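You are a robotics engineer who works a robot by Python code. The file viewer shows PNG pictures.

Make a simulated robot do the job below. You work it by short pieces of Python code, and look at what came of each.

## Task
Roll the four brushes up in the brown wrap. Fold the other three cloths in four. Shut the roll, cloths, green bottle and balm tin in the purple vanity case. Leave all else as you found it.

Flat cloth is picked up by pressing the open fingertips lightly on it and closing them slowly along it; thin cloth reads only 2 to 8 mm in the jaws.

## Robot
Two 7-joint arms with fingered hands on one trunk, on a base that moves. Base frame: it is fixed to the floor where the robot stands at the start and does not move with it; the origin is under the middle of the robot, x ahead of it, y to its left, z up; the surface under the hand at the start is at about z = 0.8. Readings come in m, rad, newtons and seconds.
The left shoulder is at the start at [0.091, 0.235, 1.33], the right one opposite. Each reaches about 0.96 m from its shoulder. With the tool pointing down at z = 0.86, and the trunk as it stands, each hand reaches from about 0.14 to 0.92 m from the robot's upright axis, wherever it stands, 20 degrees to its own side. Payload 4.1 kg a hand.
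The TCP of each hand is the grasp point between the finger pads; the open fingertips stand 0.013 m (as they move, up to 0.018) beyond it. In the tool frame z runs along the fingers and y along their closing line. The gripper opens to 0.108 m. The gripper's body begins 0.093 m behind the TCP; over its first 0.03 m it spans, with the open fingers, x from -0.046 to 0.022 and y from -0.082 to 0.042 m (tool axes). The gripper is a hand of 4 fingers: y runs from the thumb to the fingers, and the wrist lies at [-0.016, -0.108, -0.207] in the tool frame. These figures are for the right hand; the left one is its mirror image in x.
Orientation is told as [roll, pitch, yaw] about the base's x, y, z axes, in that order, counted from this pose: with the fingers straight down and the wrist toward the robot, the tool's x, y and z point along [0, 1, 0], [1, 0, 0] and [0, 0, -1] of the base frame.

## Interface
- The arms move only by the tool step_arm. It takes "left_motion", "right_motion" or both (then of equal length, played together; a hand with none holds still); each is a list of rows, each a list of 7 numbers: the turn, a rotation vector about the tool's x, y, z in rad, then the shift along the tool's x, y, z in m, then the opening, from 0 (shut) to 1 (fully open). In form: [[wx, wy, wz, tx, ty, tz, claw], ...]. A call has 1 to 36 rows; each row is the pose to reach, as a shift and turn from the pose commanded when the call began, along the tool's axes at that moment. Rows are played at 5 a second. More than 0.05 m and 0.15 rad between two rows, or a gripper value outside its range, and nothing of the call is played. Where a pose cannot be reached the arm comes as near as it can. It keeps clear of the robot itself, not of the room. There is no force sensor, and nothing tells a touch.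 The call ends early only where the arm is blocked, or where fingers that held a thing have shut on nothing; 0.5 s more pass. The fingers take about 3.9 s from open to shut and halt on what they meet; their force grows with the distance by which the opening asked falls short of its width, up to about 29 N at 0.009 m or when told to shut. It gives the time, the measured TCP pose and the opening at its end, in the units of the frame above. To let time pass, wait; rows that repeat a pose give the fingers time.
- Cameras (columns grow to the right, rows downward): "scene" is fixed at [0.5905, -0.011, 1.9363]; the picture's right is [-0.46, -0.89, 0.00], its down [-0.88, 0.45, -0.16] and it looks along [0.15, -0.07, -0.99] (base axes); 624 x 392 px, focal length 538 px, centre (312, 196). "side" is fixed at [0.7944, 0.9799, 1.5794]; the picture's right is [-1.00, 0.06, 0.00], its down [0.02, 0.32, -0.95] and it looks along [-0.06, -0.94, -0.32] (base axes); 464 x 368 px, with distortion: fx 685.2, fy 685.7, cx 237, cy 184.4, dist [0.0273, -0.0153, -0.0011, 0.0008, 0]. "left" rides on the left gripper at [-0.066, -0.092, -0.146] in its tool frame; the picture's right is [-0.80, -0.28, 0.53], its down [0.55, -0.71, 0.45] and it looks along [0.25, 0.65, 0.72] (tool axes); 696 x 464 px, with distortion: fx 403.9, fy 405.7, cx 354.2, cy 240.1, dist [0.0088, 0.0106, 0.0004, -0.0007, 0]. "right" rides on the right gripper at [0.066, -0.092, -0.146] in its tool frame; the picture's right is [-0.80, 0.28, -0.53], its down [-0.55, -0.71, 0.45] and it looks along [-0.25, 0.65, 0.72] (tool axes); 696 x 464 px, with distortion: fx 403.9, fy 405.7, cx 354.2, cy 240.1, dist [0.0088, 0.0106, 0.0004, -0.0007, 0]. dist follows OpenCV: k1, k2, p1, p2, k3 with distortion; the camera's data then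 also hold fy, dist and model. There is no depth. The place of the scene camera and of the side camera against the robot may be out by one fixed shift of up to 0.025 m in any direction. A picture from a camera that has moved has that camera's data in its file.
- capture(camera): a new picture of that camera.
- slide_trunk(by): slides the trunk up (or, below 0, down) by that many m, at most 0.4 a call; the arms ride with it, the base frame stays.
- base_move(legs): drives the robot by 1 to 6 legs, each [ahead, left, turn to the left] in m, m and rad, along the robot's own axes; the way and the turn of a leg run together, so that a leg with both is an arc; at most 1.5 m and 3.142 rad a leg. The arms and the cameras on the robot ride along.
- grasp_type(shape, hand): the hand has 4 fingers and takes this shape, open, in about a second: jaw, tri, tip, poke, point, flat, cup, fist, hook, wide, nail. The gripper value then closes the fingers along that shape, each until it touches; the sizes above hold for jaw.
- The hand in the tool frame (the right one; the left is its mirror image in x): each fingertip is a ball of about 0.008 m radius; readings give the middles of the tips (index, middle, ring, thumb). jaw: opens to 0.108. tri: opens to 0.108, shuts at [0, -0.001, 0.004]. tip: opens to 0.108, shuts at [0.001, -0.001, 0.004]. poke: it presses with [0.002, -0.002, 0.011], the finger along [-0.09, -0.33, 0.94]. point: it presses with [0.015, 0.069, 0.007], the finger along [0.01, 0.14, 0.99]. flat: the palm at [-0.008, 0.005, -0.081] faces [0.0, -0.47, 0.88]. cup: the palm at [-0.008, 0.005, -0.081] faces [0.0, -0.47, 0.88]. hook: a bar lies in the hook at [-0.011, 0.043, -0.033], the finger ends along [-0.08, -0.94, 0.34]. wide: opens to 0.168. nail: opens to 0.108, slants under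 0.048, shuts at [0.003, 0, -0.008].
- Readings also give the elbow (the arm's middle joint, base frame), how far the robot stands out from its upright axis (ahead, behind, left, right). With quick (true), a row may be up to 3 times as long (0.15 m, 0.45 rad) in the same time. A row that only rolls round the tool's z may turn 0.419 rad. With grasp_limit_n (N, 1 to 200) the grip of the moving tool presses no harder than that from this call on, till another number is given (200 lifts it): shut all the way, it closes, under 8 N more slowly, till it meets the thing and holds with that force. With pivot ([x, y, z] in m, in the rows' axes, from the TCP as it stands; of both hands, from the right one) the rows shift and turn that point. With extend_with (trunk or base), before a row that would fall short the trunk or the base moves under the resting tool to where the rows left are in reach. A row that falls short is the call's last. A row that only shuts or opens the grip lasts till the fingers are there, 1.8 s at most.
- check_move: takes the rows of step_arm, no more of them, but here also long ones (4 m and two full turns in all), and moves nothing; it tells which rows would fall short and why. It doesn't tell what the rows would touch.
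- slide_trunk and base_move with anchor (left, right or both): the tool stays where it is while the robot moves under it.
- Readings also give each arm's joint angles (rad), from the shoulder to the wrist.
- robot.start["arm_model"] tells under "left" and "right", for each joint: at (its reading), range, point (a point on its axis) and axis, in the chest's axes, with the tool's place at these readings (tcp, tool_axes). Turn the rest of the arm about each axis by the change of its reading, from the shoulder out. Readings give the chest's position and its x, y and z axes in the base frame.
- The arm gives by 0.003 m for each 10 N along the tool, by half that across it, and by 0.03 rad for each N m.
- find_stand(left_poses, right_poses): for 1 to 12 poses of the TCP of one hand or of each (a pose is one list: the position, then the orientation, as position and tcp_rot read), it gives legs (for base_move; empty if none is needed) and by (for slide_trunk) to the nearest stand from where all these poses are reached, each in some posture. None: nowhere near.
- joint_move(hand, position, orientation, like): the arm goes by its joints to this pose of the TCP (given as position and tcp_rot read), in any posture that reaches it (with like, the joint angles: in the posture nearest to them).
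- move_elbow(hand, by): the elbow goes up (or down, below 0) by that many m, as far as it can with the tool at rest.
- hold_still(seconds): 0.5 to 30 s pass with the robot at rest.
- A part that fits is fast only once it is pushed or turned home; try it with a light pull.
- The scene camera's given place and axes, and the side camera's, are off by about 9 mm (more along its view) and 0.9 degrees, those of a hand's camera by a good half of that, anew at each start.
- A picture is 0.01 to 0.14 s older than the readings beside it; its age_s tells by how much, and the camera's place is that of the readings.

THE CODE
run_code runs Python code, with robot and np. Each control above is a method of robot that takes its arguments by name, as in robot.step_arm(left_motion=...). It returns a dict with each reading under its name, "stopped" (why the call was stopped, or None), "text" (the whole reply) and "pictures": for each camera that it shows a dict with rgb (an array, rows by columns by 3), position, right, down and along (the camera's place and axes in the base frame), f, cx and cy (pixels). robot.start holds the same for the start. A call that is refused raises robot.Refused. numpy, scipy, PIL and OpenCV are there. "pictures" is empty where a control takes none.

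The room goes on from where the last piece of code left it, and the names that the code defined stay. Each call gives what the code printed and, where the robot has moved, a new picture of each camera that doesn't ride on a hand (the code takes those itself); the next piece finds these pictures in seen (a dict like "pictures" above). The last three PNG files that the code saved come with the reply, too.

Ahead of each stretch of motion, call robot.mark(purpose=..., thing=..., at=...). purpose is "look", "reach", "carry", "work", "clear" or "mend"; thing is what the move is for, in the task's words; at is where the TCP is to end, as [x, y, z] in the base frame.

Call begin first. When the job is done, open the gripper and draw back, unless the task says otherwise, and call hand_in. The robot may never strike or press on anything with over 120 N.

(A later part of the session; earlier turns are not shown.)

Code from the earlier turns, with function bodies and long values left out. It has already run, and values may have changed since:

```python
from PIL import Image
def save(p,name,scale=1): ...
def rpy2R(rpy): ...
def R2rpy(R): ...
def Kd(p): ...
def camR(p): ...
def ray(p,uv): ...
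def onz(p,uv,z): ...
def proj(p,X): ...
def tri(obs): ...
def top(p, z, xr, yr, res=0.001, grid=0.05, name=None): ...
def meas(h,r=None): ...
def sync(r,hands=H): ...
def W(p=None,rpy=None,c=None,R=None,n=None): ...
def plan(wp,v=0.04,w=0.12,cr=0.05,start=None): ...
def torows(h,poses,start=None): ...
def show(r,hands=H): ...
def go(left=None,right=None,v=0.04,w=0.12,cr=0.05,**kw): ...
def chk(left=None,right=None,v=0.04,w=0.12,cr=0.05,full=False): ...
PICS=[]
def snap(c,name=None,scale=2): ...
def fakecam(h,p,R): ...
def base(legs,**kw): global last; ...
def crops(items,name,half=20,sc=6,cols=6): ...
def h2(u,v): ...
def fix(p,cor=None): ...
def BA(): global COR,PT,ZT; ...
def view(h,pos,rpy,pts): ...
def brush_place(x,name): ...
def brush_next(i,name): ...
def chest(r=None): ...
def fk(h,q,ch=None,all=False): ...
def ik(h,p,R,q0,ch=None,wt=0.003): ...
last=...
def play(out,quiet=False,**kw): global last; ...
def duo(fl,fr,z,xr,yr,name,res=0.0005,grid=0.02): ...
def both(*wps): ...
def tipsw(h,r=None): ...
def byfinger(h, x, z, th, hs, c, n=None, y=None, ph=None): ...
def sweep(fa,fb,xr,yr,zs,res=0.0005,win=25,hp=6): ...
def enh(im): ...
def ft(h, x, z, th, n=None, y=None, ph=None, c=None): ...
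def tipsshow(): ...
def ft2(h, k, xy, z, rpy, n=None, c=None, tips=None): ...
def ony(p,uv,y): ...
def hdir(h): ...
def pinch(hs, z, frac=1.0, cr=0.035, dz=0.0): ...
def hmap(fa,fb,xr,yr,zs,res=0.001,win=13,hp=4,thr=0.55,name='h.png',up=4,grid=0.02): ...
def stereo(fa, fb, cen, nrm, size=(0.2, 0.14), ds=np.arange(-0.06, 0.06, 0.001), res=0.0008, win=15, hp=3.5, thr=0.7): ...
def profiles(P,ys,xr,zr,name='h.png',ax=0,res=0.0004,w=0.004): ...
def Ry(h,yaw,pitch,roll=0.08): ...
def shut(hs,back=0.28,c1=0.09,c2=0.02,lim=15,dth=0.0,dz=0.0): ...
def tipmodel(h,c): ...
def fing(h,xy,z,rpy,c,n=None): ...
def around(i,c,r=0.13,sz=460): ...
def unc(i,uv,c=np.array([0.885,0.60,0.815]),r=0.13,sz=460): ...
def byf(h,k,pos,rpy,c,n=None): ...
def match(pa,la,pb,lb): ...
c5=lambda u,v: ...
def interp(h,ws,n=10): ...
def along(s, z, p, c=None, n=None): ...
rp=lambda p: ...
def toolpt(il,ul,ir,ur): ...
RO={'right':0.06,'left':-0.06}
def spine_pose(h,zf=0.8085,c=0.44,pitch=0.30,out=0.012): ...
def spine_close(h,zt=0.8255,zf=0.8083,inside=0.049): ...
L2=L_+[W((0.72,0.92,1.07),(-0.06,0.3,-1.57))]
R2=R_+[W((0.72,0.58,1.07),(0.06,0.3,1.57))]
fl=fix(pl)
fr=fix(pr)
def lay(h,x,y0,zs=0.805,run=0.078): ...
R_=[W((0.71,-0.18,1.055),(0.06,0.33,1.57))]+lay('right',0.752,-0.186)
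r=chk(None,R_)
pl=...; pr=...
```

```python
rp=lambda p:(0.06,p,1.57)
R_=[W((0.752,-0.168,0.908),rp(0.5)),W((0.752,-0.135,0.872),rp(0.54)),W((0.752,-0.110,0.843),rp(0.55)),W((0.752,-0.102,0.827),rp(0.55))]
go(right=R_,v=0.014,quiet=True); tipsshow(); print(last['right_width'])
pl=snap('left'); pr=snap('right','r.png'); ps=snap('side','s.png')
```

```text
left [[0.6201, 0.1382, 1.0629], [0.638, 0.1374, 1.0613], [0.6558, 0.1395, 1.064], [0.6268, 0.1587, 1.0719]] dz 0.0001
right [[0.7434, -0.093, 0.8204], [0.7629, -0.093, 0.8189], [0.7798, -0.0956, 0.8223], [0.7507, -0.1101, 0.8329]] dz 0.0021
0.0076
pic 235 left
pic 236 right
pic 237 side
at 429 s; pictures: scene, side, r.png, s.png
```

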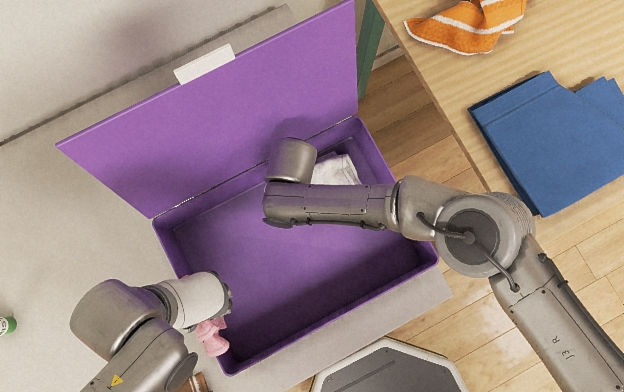

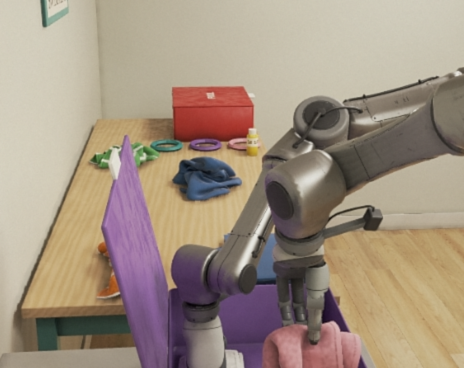

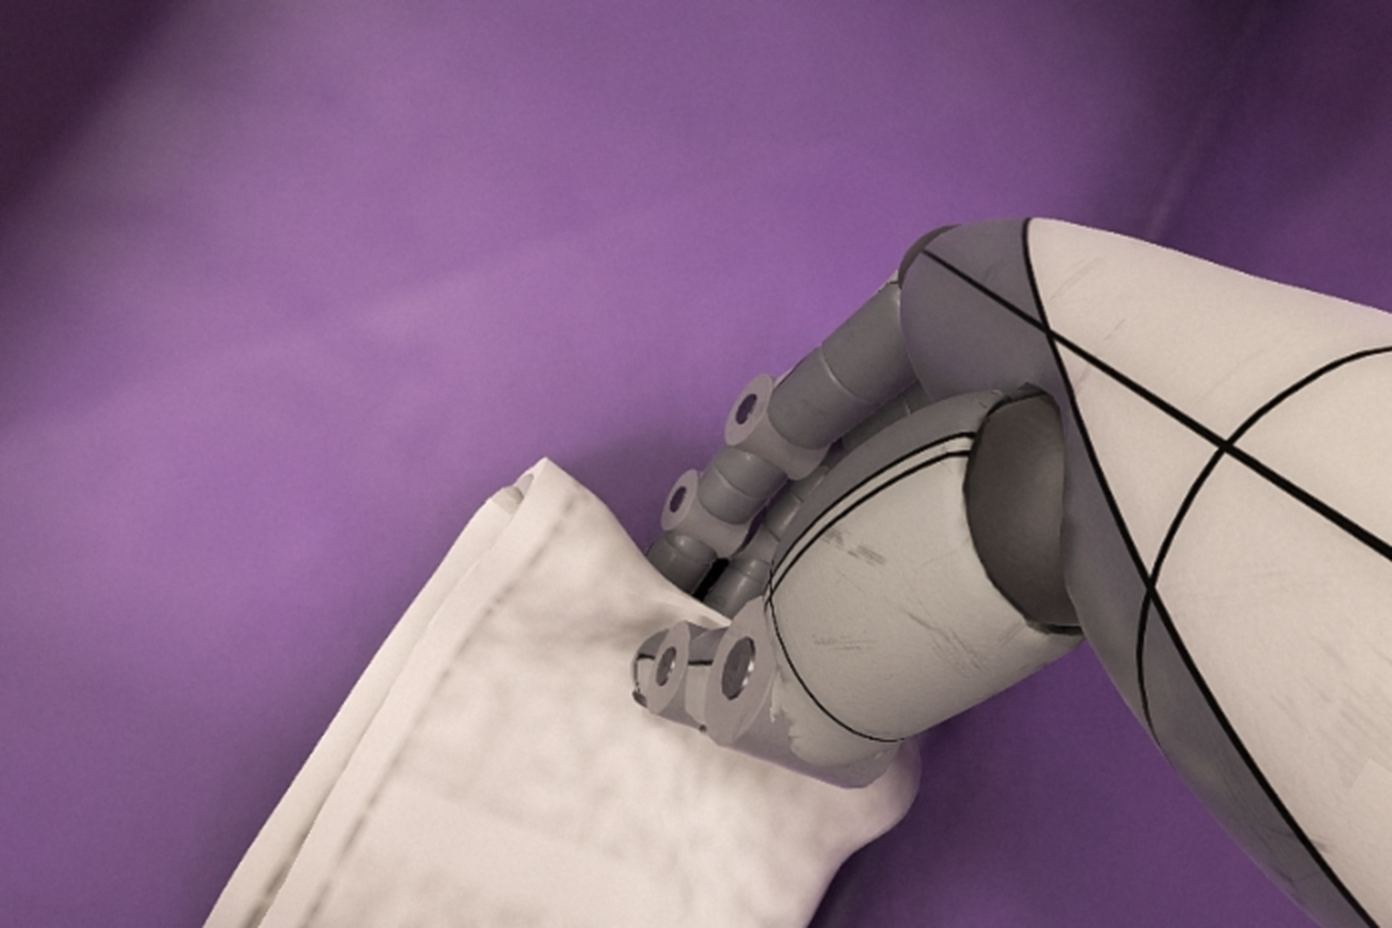

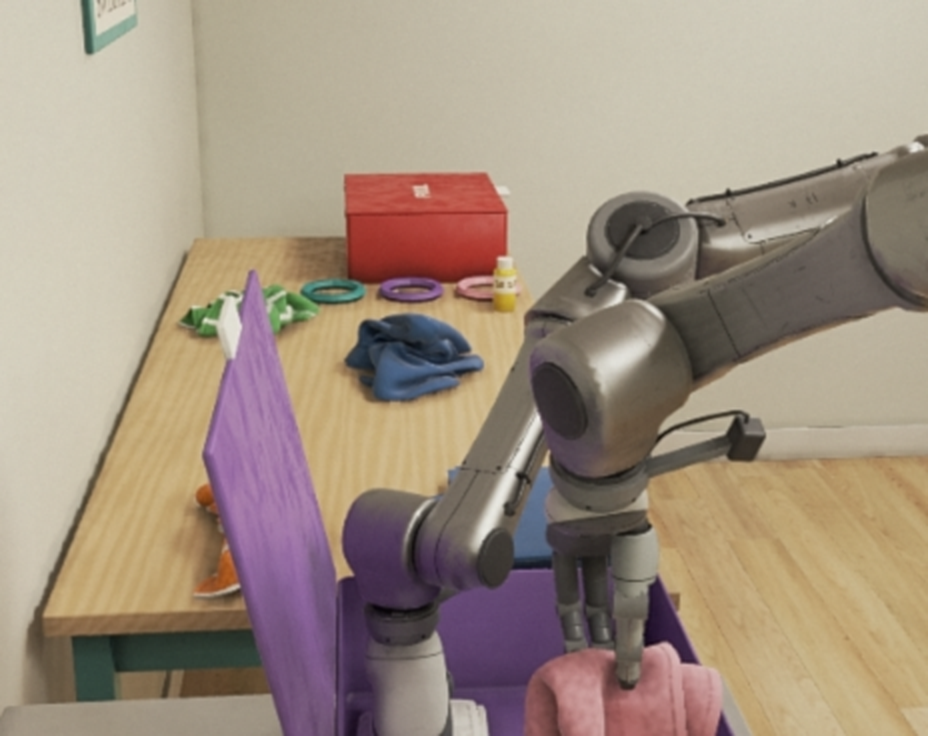

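```python
m=tipsw('right')[1]
R_=[fing('right',m[:2]+[0,0.014],0.8205,(0.06,0.52,1.57),0.22),fing('right',m[:2]+[0,0.045],0.822,(0.06,0.45,1.57),0.42),W((0.745,-0.075,0.89),(0.06,0.3,1.57),c=0.5),W((0.70,-0.12,1.0),(0.06,0.2,1.5),c=0.6)]
robot.mark(purpose='clear',thing='white cloth',at=[0.68,-0.17,1.04])
go(right=R_,v=0.022,cr=0.05,quiet=True)
pr=snap('right','r.png')
rpl=lambda p:(-0.06,p,-1.57)
L_=[W((0.70,0.125,1.055),rpl(0.33)),W((0.745,0.118,1.005),rpl(0.38)),W((0.745,0.122,0.94),rpl(0.45))]
R_=[W((0.68,-0.16,1.03),(0.06,0.15,1.45),c=0.7),W((0.67,-0.175,1.04)),W((0.67,-0.18,1.04))]
r=chk(L_,R_)
if 'every row' in r['text']:
    robot.mark(purpose='carry',thing='pink cloth',at=[0.745,0.04,0.83])
    go(left=L_,right=R_,v=0.025,quiet=True); print(last['left_width'])
    pl=snap('left','l.png'); pr=snap('right','r2.png')
```

```text
pic 238 right
7 rows: every row is in reach
left fingertips at the last pose, as now bent (base frame): [[0.736, 0.112, 0.932], [0.754, 0.11, 0.93], [0.773, 0.113, 0.933], [0.744, 0.13, 0.943]]
right fingertips at the last pose, as now bent (base frame): [[0.665, -0.14, 1.03], [0.684, -0.143, 1.03], [0.702, -0.144, 1.033], [0.669, -0.22, 1.043]]
0.0129
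pic 239 left
pic 240 right
at 436 s; pictures: scene, side, r.png, l.png, r2.png
```

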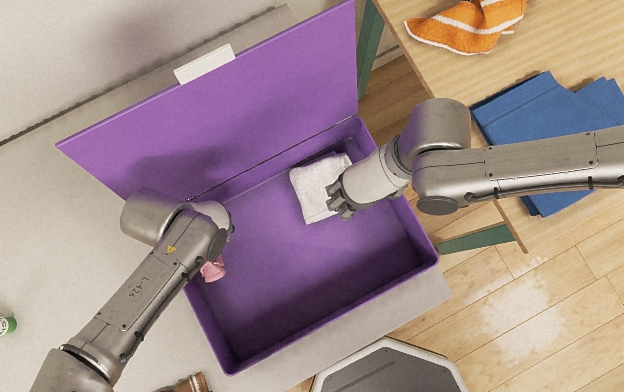

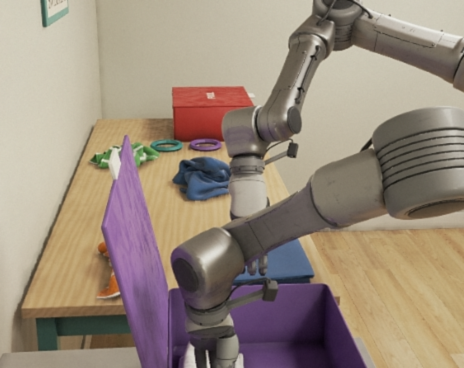

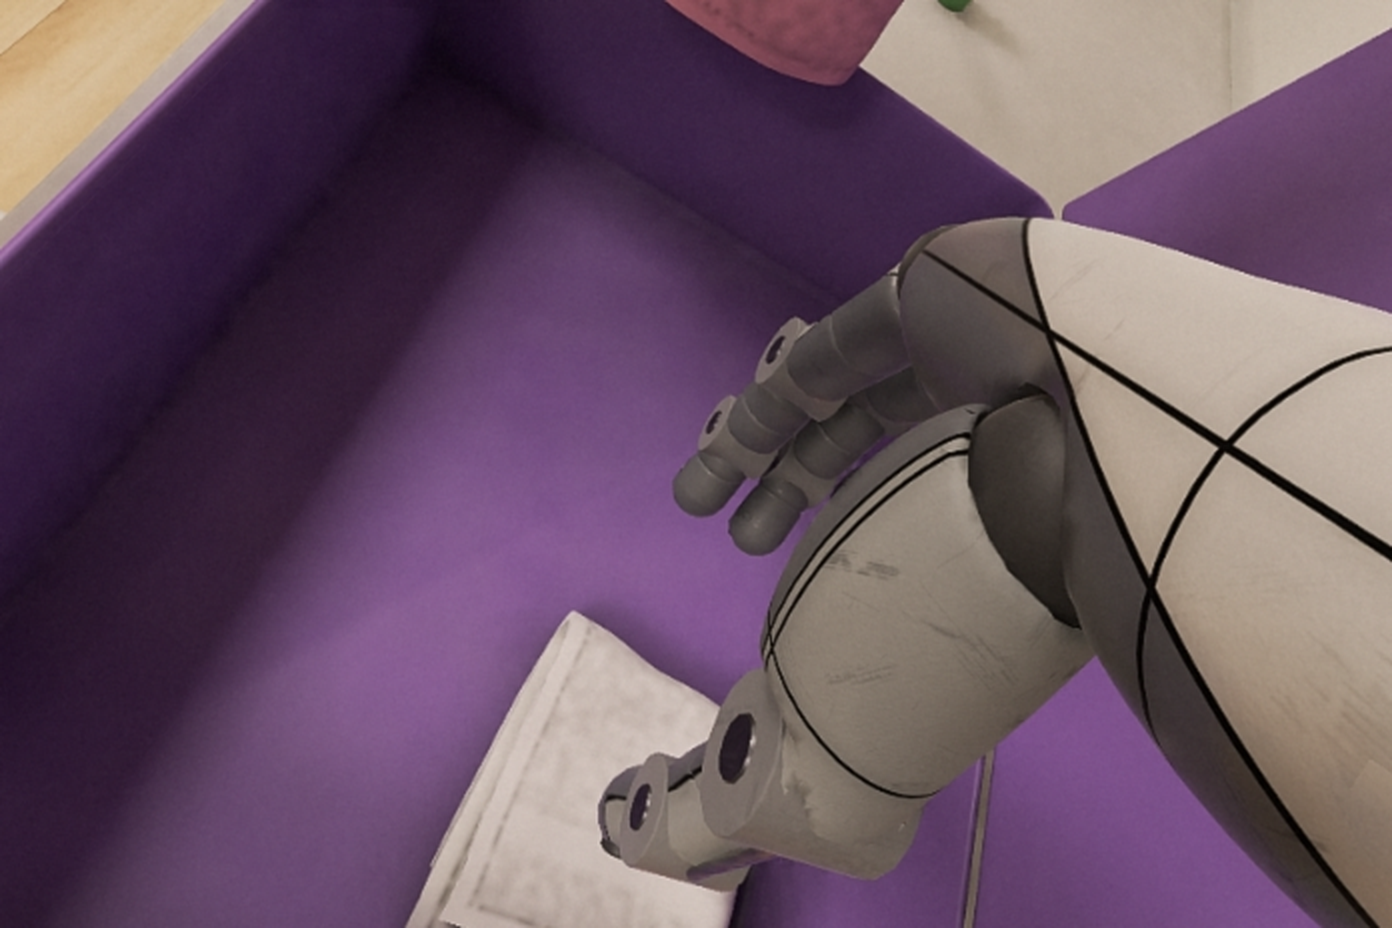

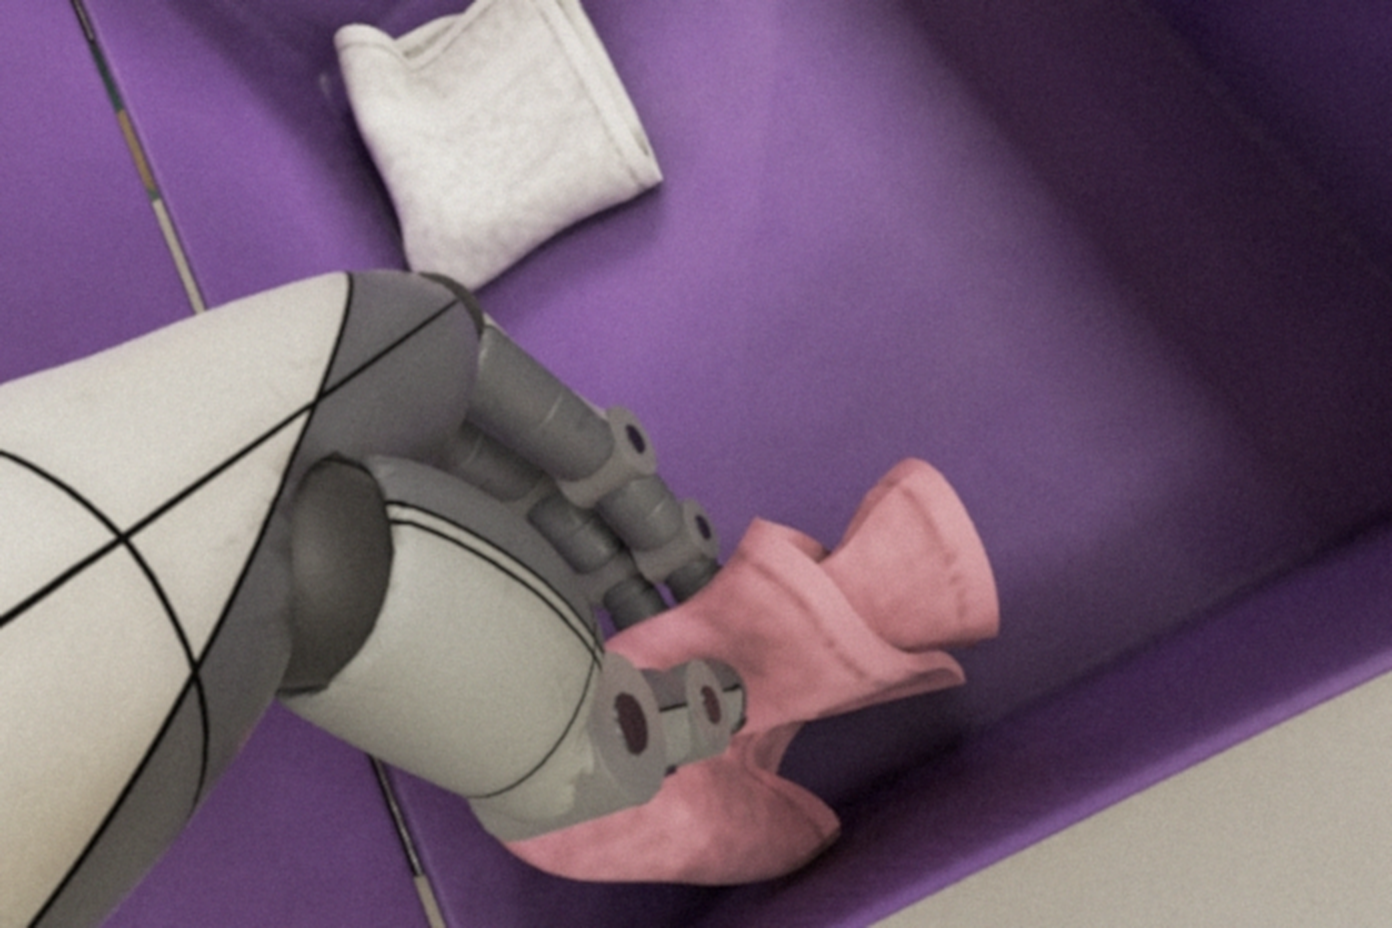

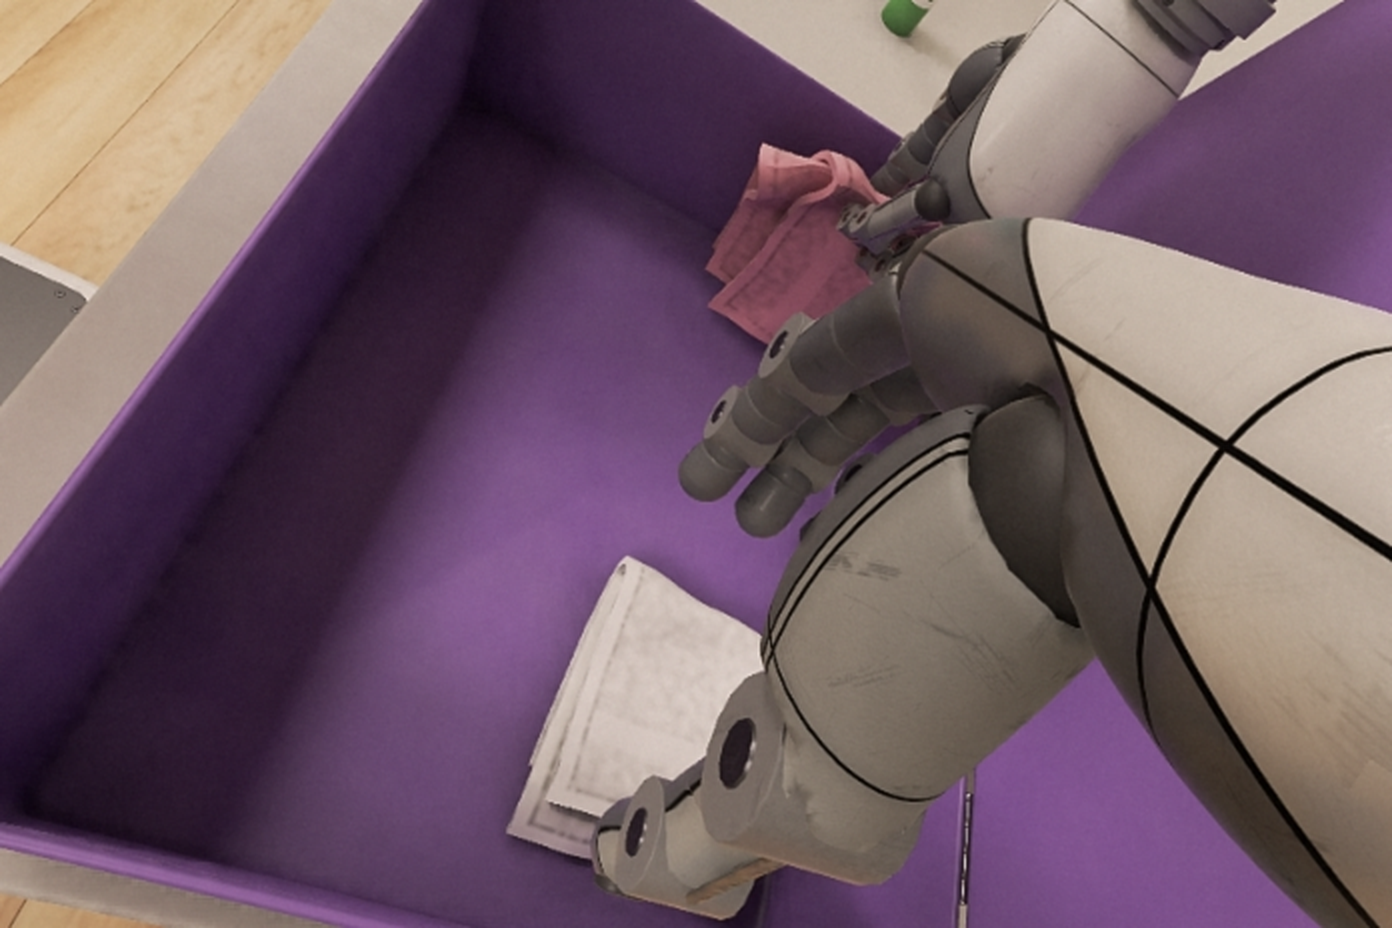

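```python
L_=[W((0.745,0.104,0.916),rpl(0.5)),W((0.745,0.070,0.878),rpl(0.54)),W((0.745,0.044,0.846),rpl(0.55)),W((0.745,0.036,0.830),rpl(0.55))]
go(left=L_,v=0.014,quiet=True); tipsshow(); print(last['left_width'])
pl=snap('left','l.png'); pr=snap('right','r.png')
top(fix(pr),0.825,(0.62,0.86),(-0.26,0.19),res=0.0004,grid=0.02,name='t.png');
```

```text
left [[0.736, 0.0277, 0.8216], [0.7554, 0.027, 0.8197], [0.7732, 0.0299, 0.8236], [0.744, 0.0448, 0.8336]] dz 0.0006
right [[0.6653, -0.1355, 1.0291], [0.6838, -0.1382, 1.0284], [0.7035, -0.1393, 1.0313], [0.6697, -0.2261, 1.0434]] dz -0.0001
0.0095
pic 241 left
pic 242 right
at 440 s; pictures: scene, side, l.png, r.png, t.png
```

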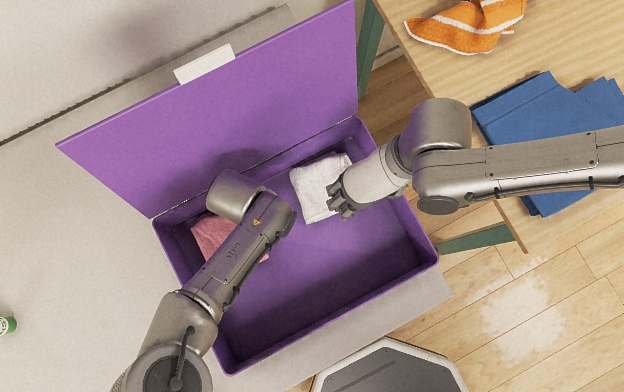

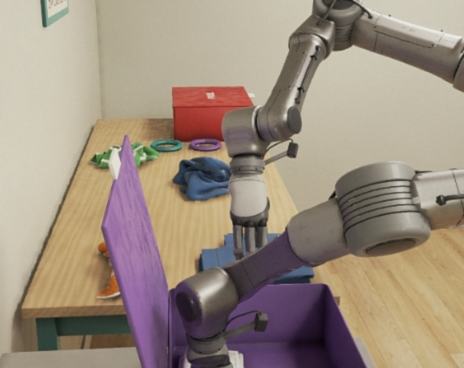

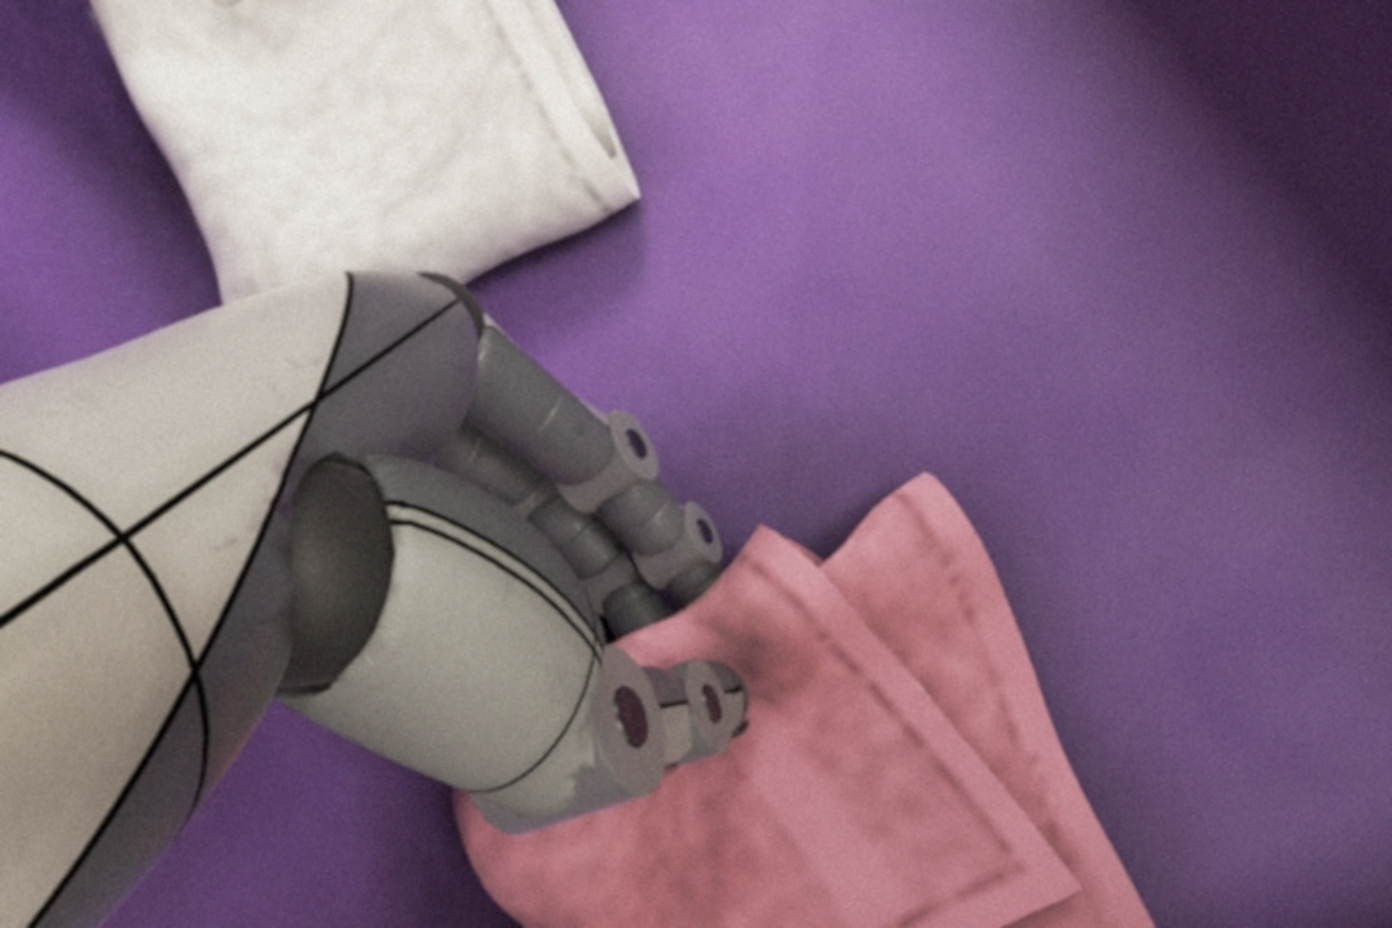

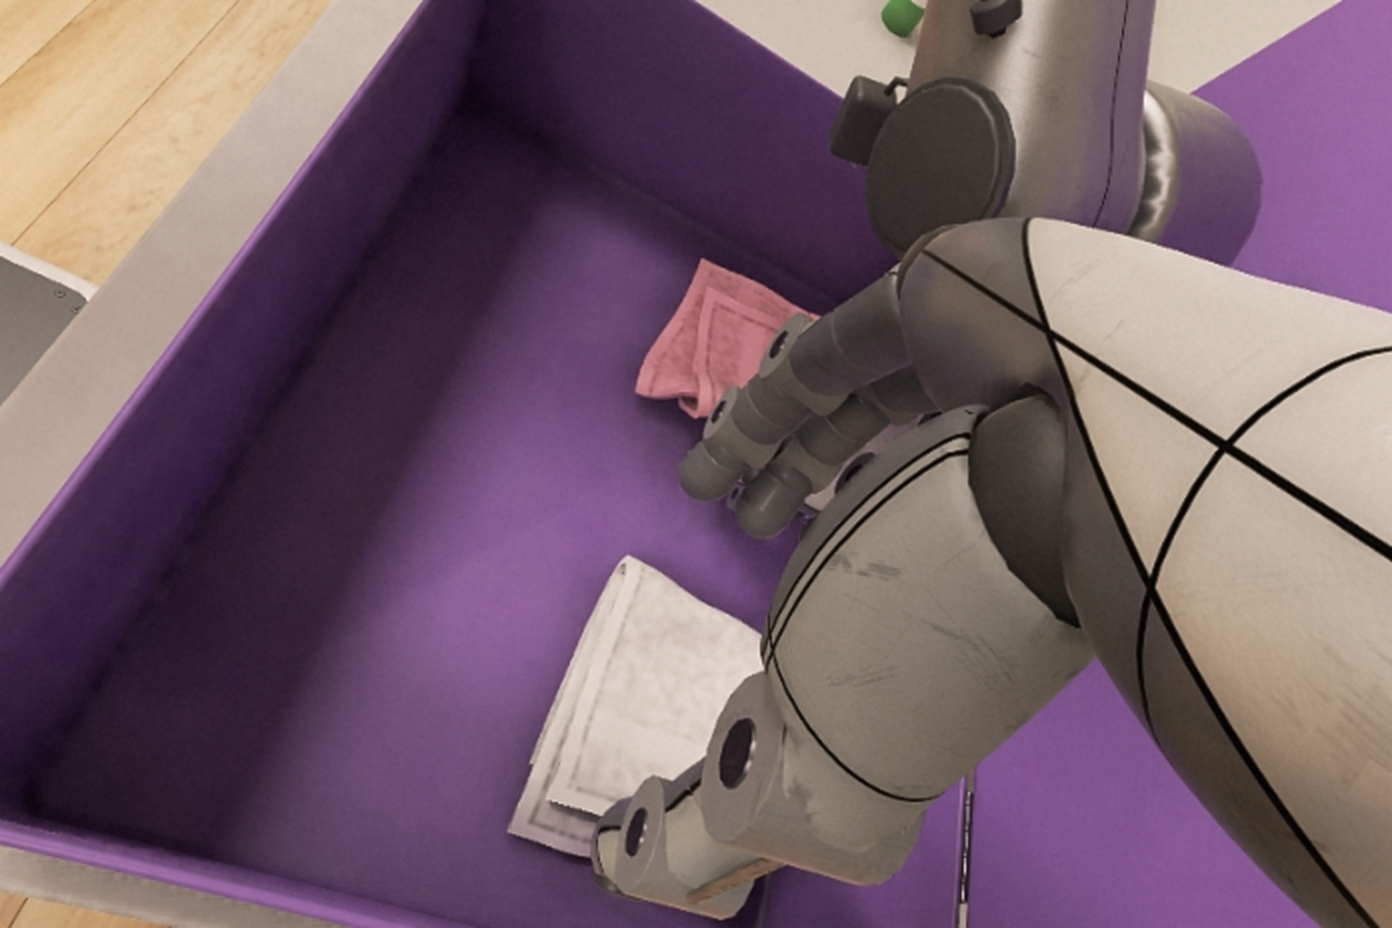

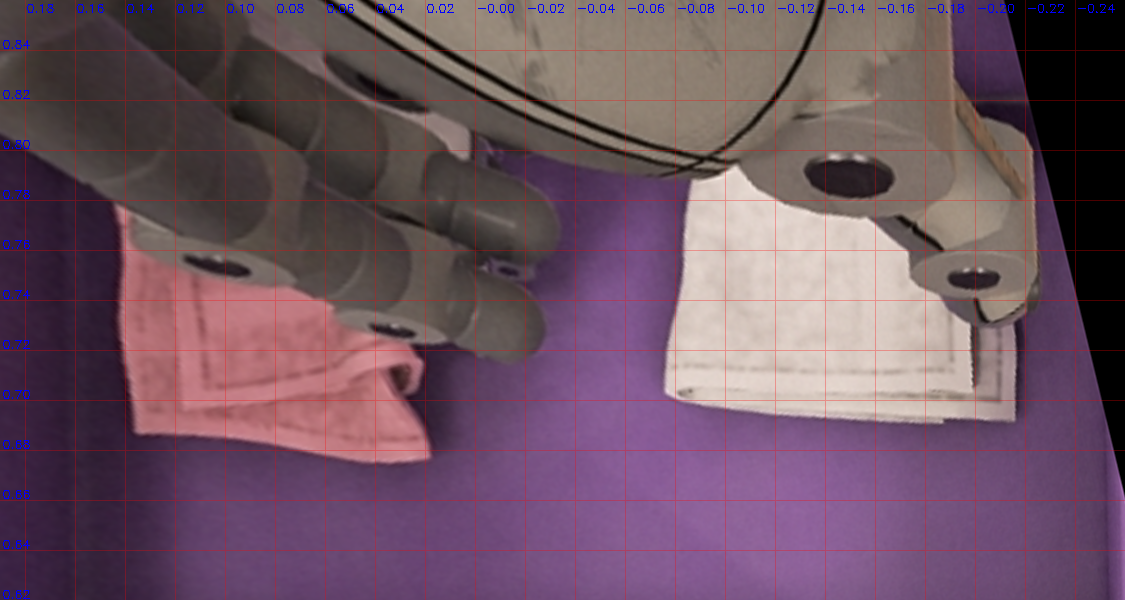

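```python
m=tipsw('left')[1]
L_=[fing('left',m[:2]+[0,-0.014],0.8205,(-0.06,0.52,-1.57),0.22),fing('left',m[:2]+[0,-0.042],0.822,(-0.06,0.45,-1.57),0.42),W((0.742,0.02,0.89),(-0.06,0.3,-1.57),c=0.48),W((0.72,0.07,0.98),(-0.06,0.22,-1.57),c=0.48),W((0.67,0.12,1.02),(-0.06,0.2,-1.57),c=0.48)]
robot.mark(purpose='clear',thing='pink cloth',at=[0.67,0.12,1.02])
go(left=L_,v=0.024,cr=0.05,quiet=True)
pl=snap('left','l.png')
print(tri([(fix(PICS[206]),h2(256,201)),(fix(PICS[213]),h2(923,62)),(fix(PICS[184]),h2(393,220))]))
for rpy_ in [(-0.3,0,1.57),(-0.5,0,1.3),(-0.5,-0.2,0.9),(0.0,-0.3,0.4)]:
    r=robot.find_stand(left_poses=[[0.77,0.97,0.82,-0.06,0.55,-1.57],[0.77,0.97,0.82,-0.06,0.25,-1.57]],right_poses=[[1.048,0.962,0.816,*rpy_],[1.03,0.95,0.90,*rpy_]])
    print(rpy_,r['text'][:300])
```

```text
pic 243 left
(array([1.0505, 0.9635, 0.8197]), [0.001496855924252088, 0.0005307468826389152, 0.001050110324648913])
(-0.3, 0, 1.57) legs: [[0.3, 0.675, 0.0], [0.0, 0.0, 0.524]]
by: -0.2
(-0.5, 0, 1.3) legs: [[0.3, 0.75, 0.0], [0.0, 0.0, 0.262]]
by: -0.2
(-0.5, -0.2, 0.9) legs: [[0.3, 0.75, 0.0], [0.0, 0.0, 0.262]]
by: -0.2
(0.0, -0.3, 0.4) legs: [[0.3, 0.825, 0.0]]
by: -0.2
at 445 s; pictures: scene, side, l.png
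```

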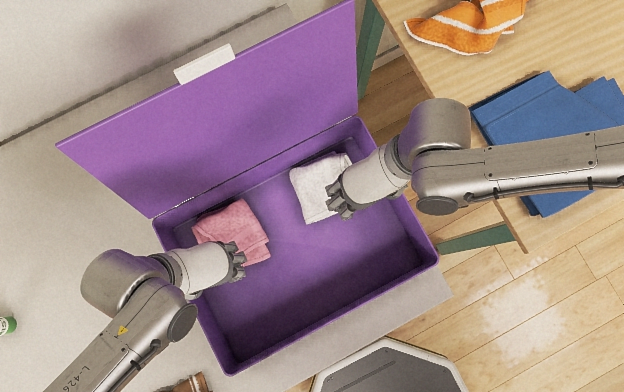

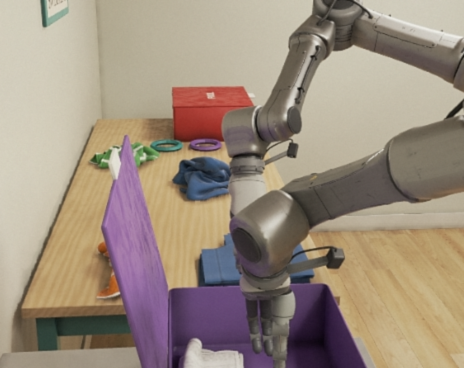

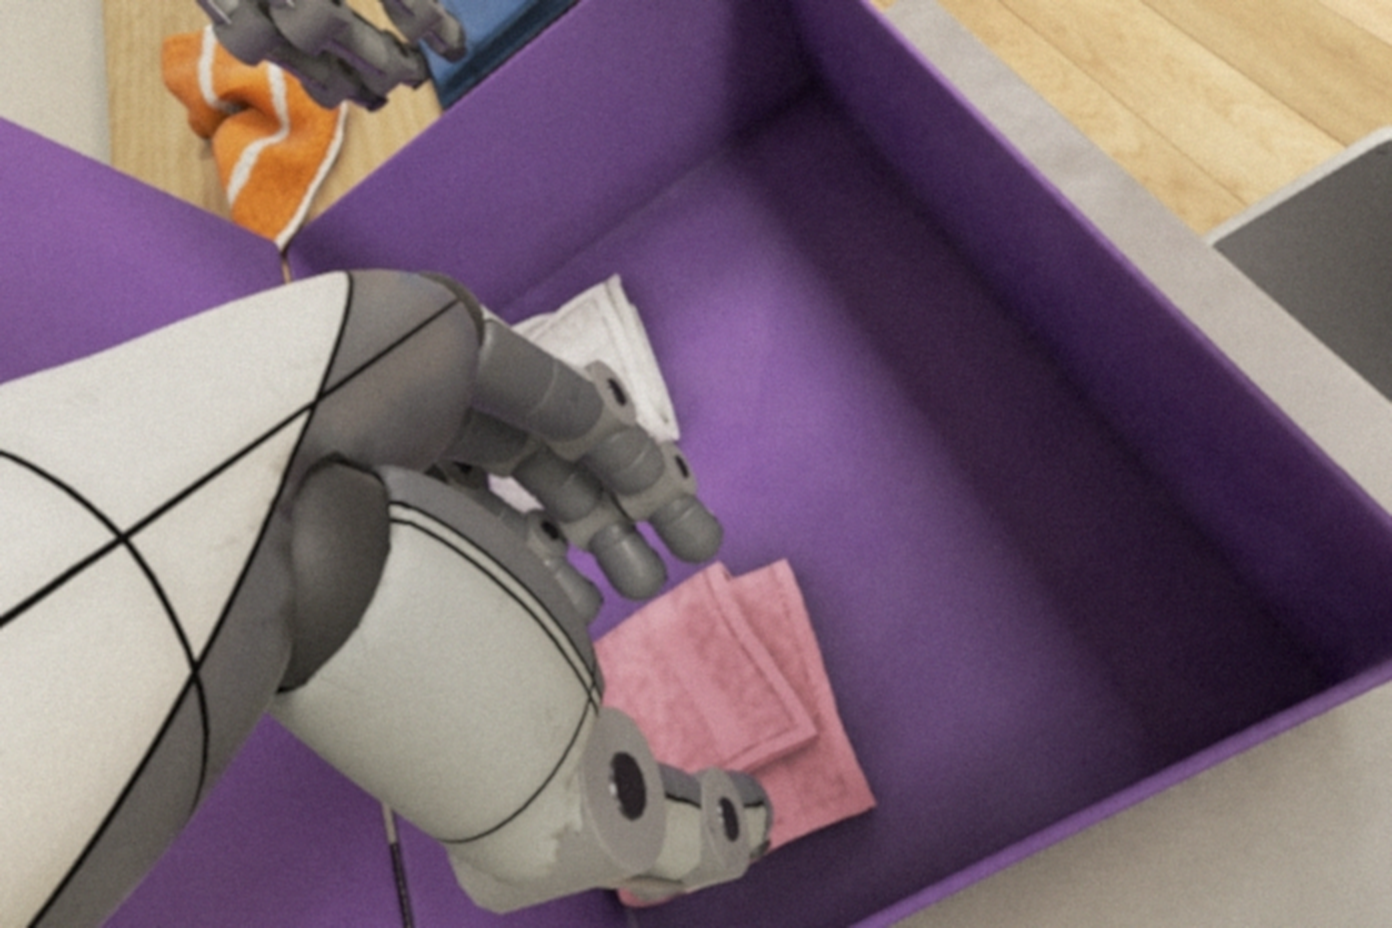

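```python
fl=fix(pl); pr=snap('right'); fr=fix(pr)
duo(fl,fr,0.822,(0.63,0.85),(-0.02,0.19),'d.png',res=0.0003)
print(onz(fl,h2(815,738),0.828),onz(fl,h2(876,803),0.812),onz(fl,h2(876,803),0.82))
Image.fromarray(np.asarray(seen['scene']['rgb']).astype(np.uint8)).crop((170,130,390,290)).resize((1320,960),Image.BICUBIC).save('z.png')
```

```text
pic 244 right
[0.7    0.1104 0.828 ] [0.6912 0.1431 0.812 ] [0.6894 0.1439 0.82  ]
at 445 s; pictures: d.png, z.png
```

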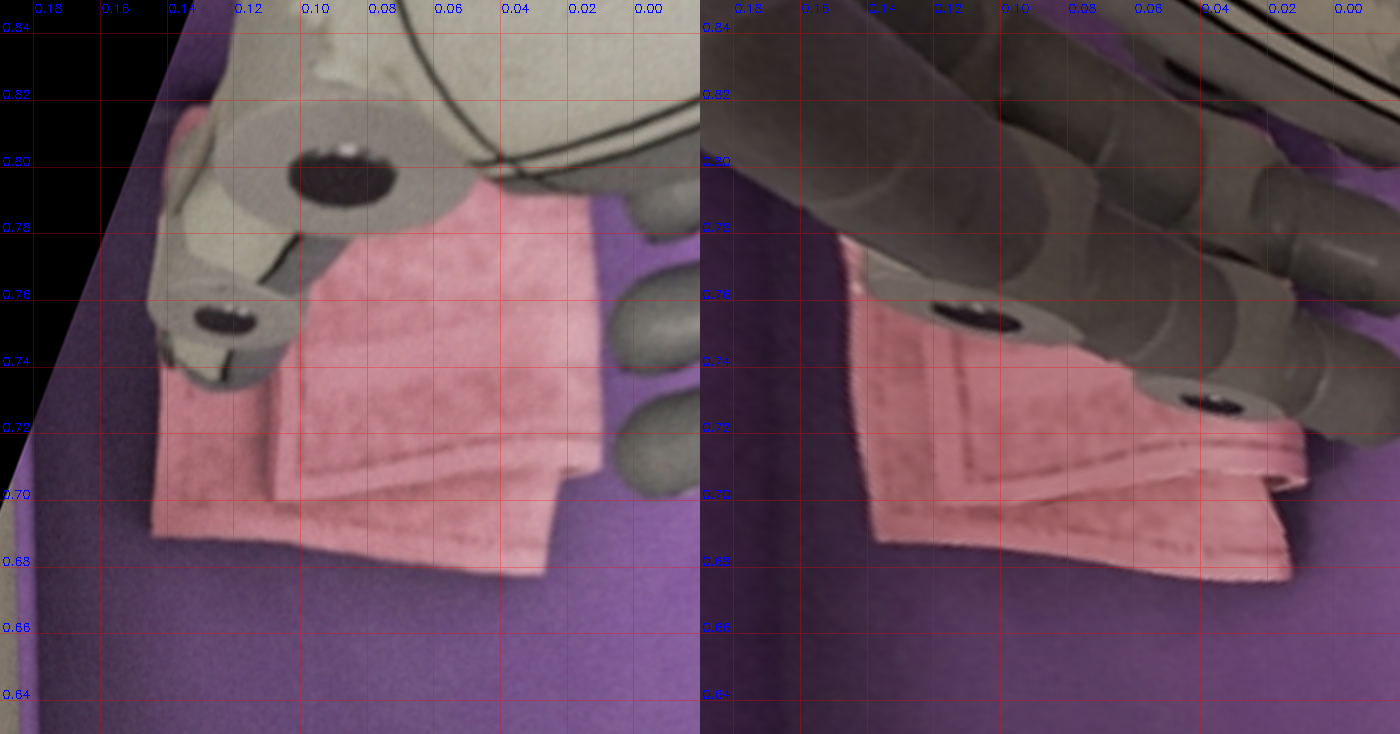

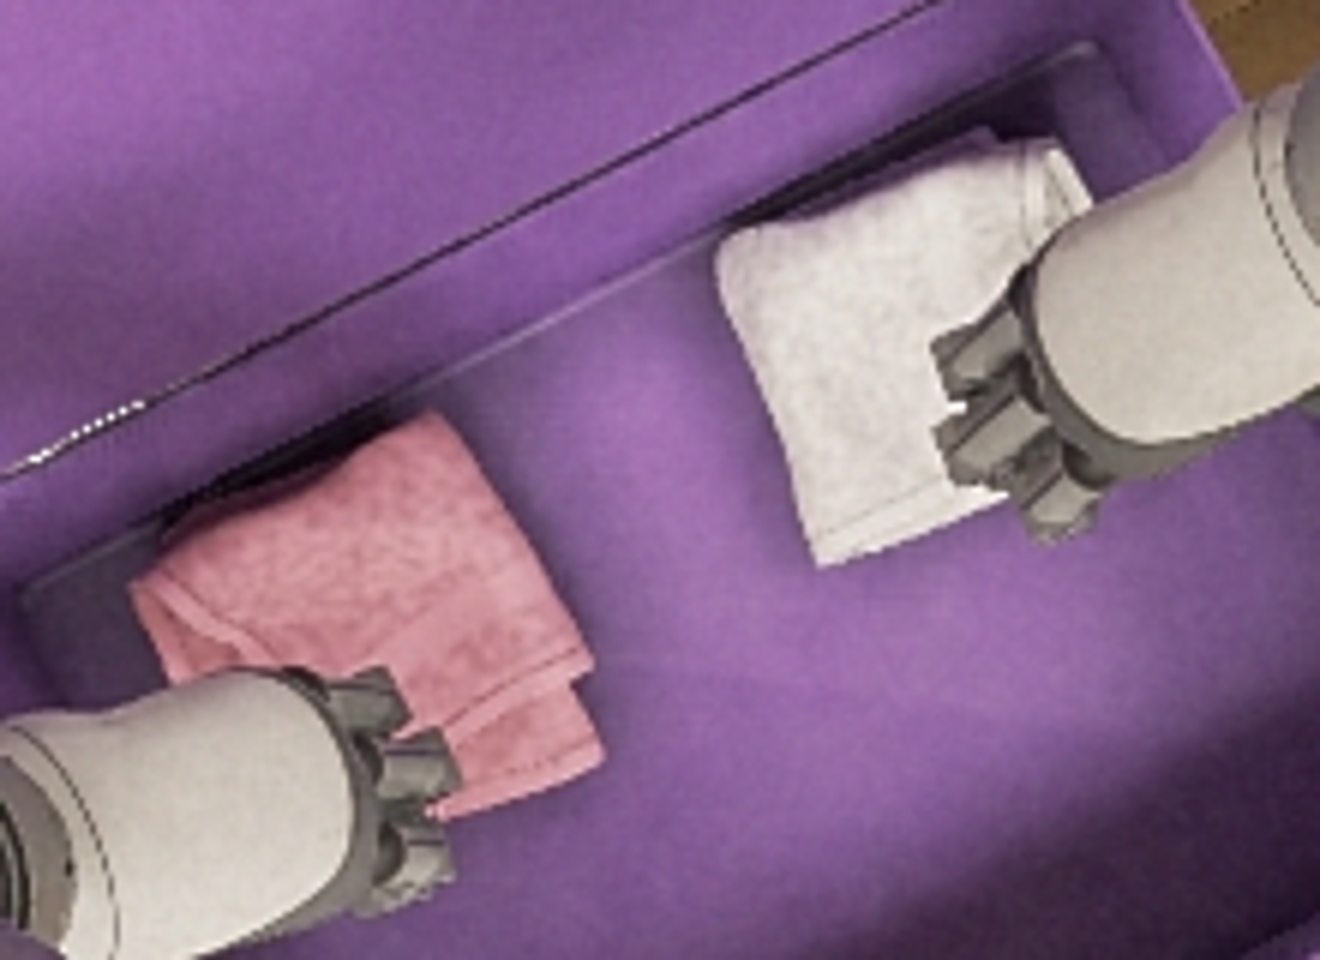

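```python
robot.mark(purpose='reach',thing='balm tin',at=[1.05,0.963,0.816])
r=base([[0.12,0.86,0.0],[0,0,0.4]]); print(last['robot x, y, heading'])
pl=snap('left','l.png'); pr=snap('right','r.png')
```

```text
left p [0.6865 1.1951 1.0205] rpy [-0.061, 0.197, -1.176] w 0.049 | err [0. 0. 0.] 0.000 elbow [0.408, 1.38, 1.419] q [1.655, 0.991, -1.834, 1.857, 2.07, -0.723, -0.67]
right p [0.8031 0.9187 1.0399] rpy [0.057, 0.152, 1.846] w 0.0783 | err [0. 0. 0.] 0.000 elbow [0.743, 0.576, 1.44] q [1.723, 0.995, -1.885, 1.906, 2.066, -0.616, -0.515]
t 451.1 stopped None base [0.2051, 0.8186, 0.395] chest [0.21, 0.8206, 1.3138]
[0.2051, 0.8186, 0.395]
pic 245 left
pic 246 right
at 451 s; pictures: scene, side, l.png, r.png
```

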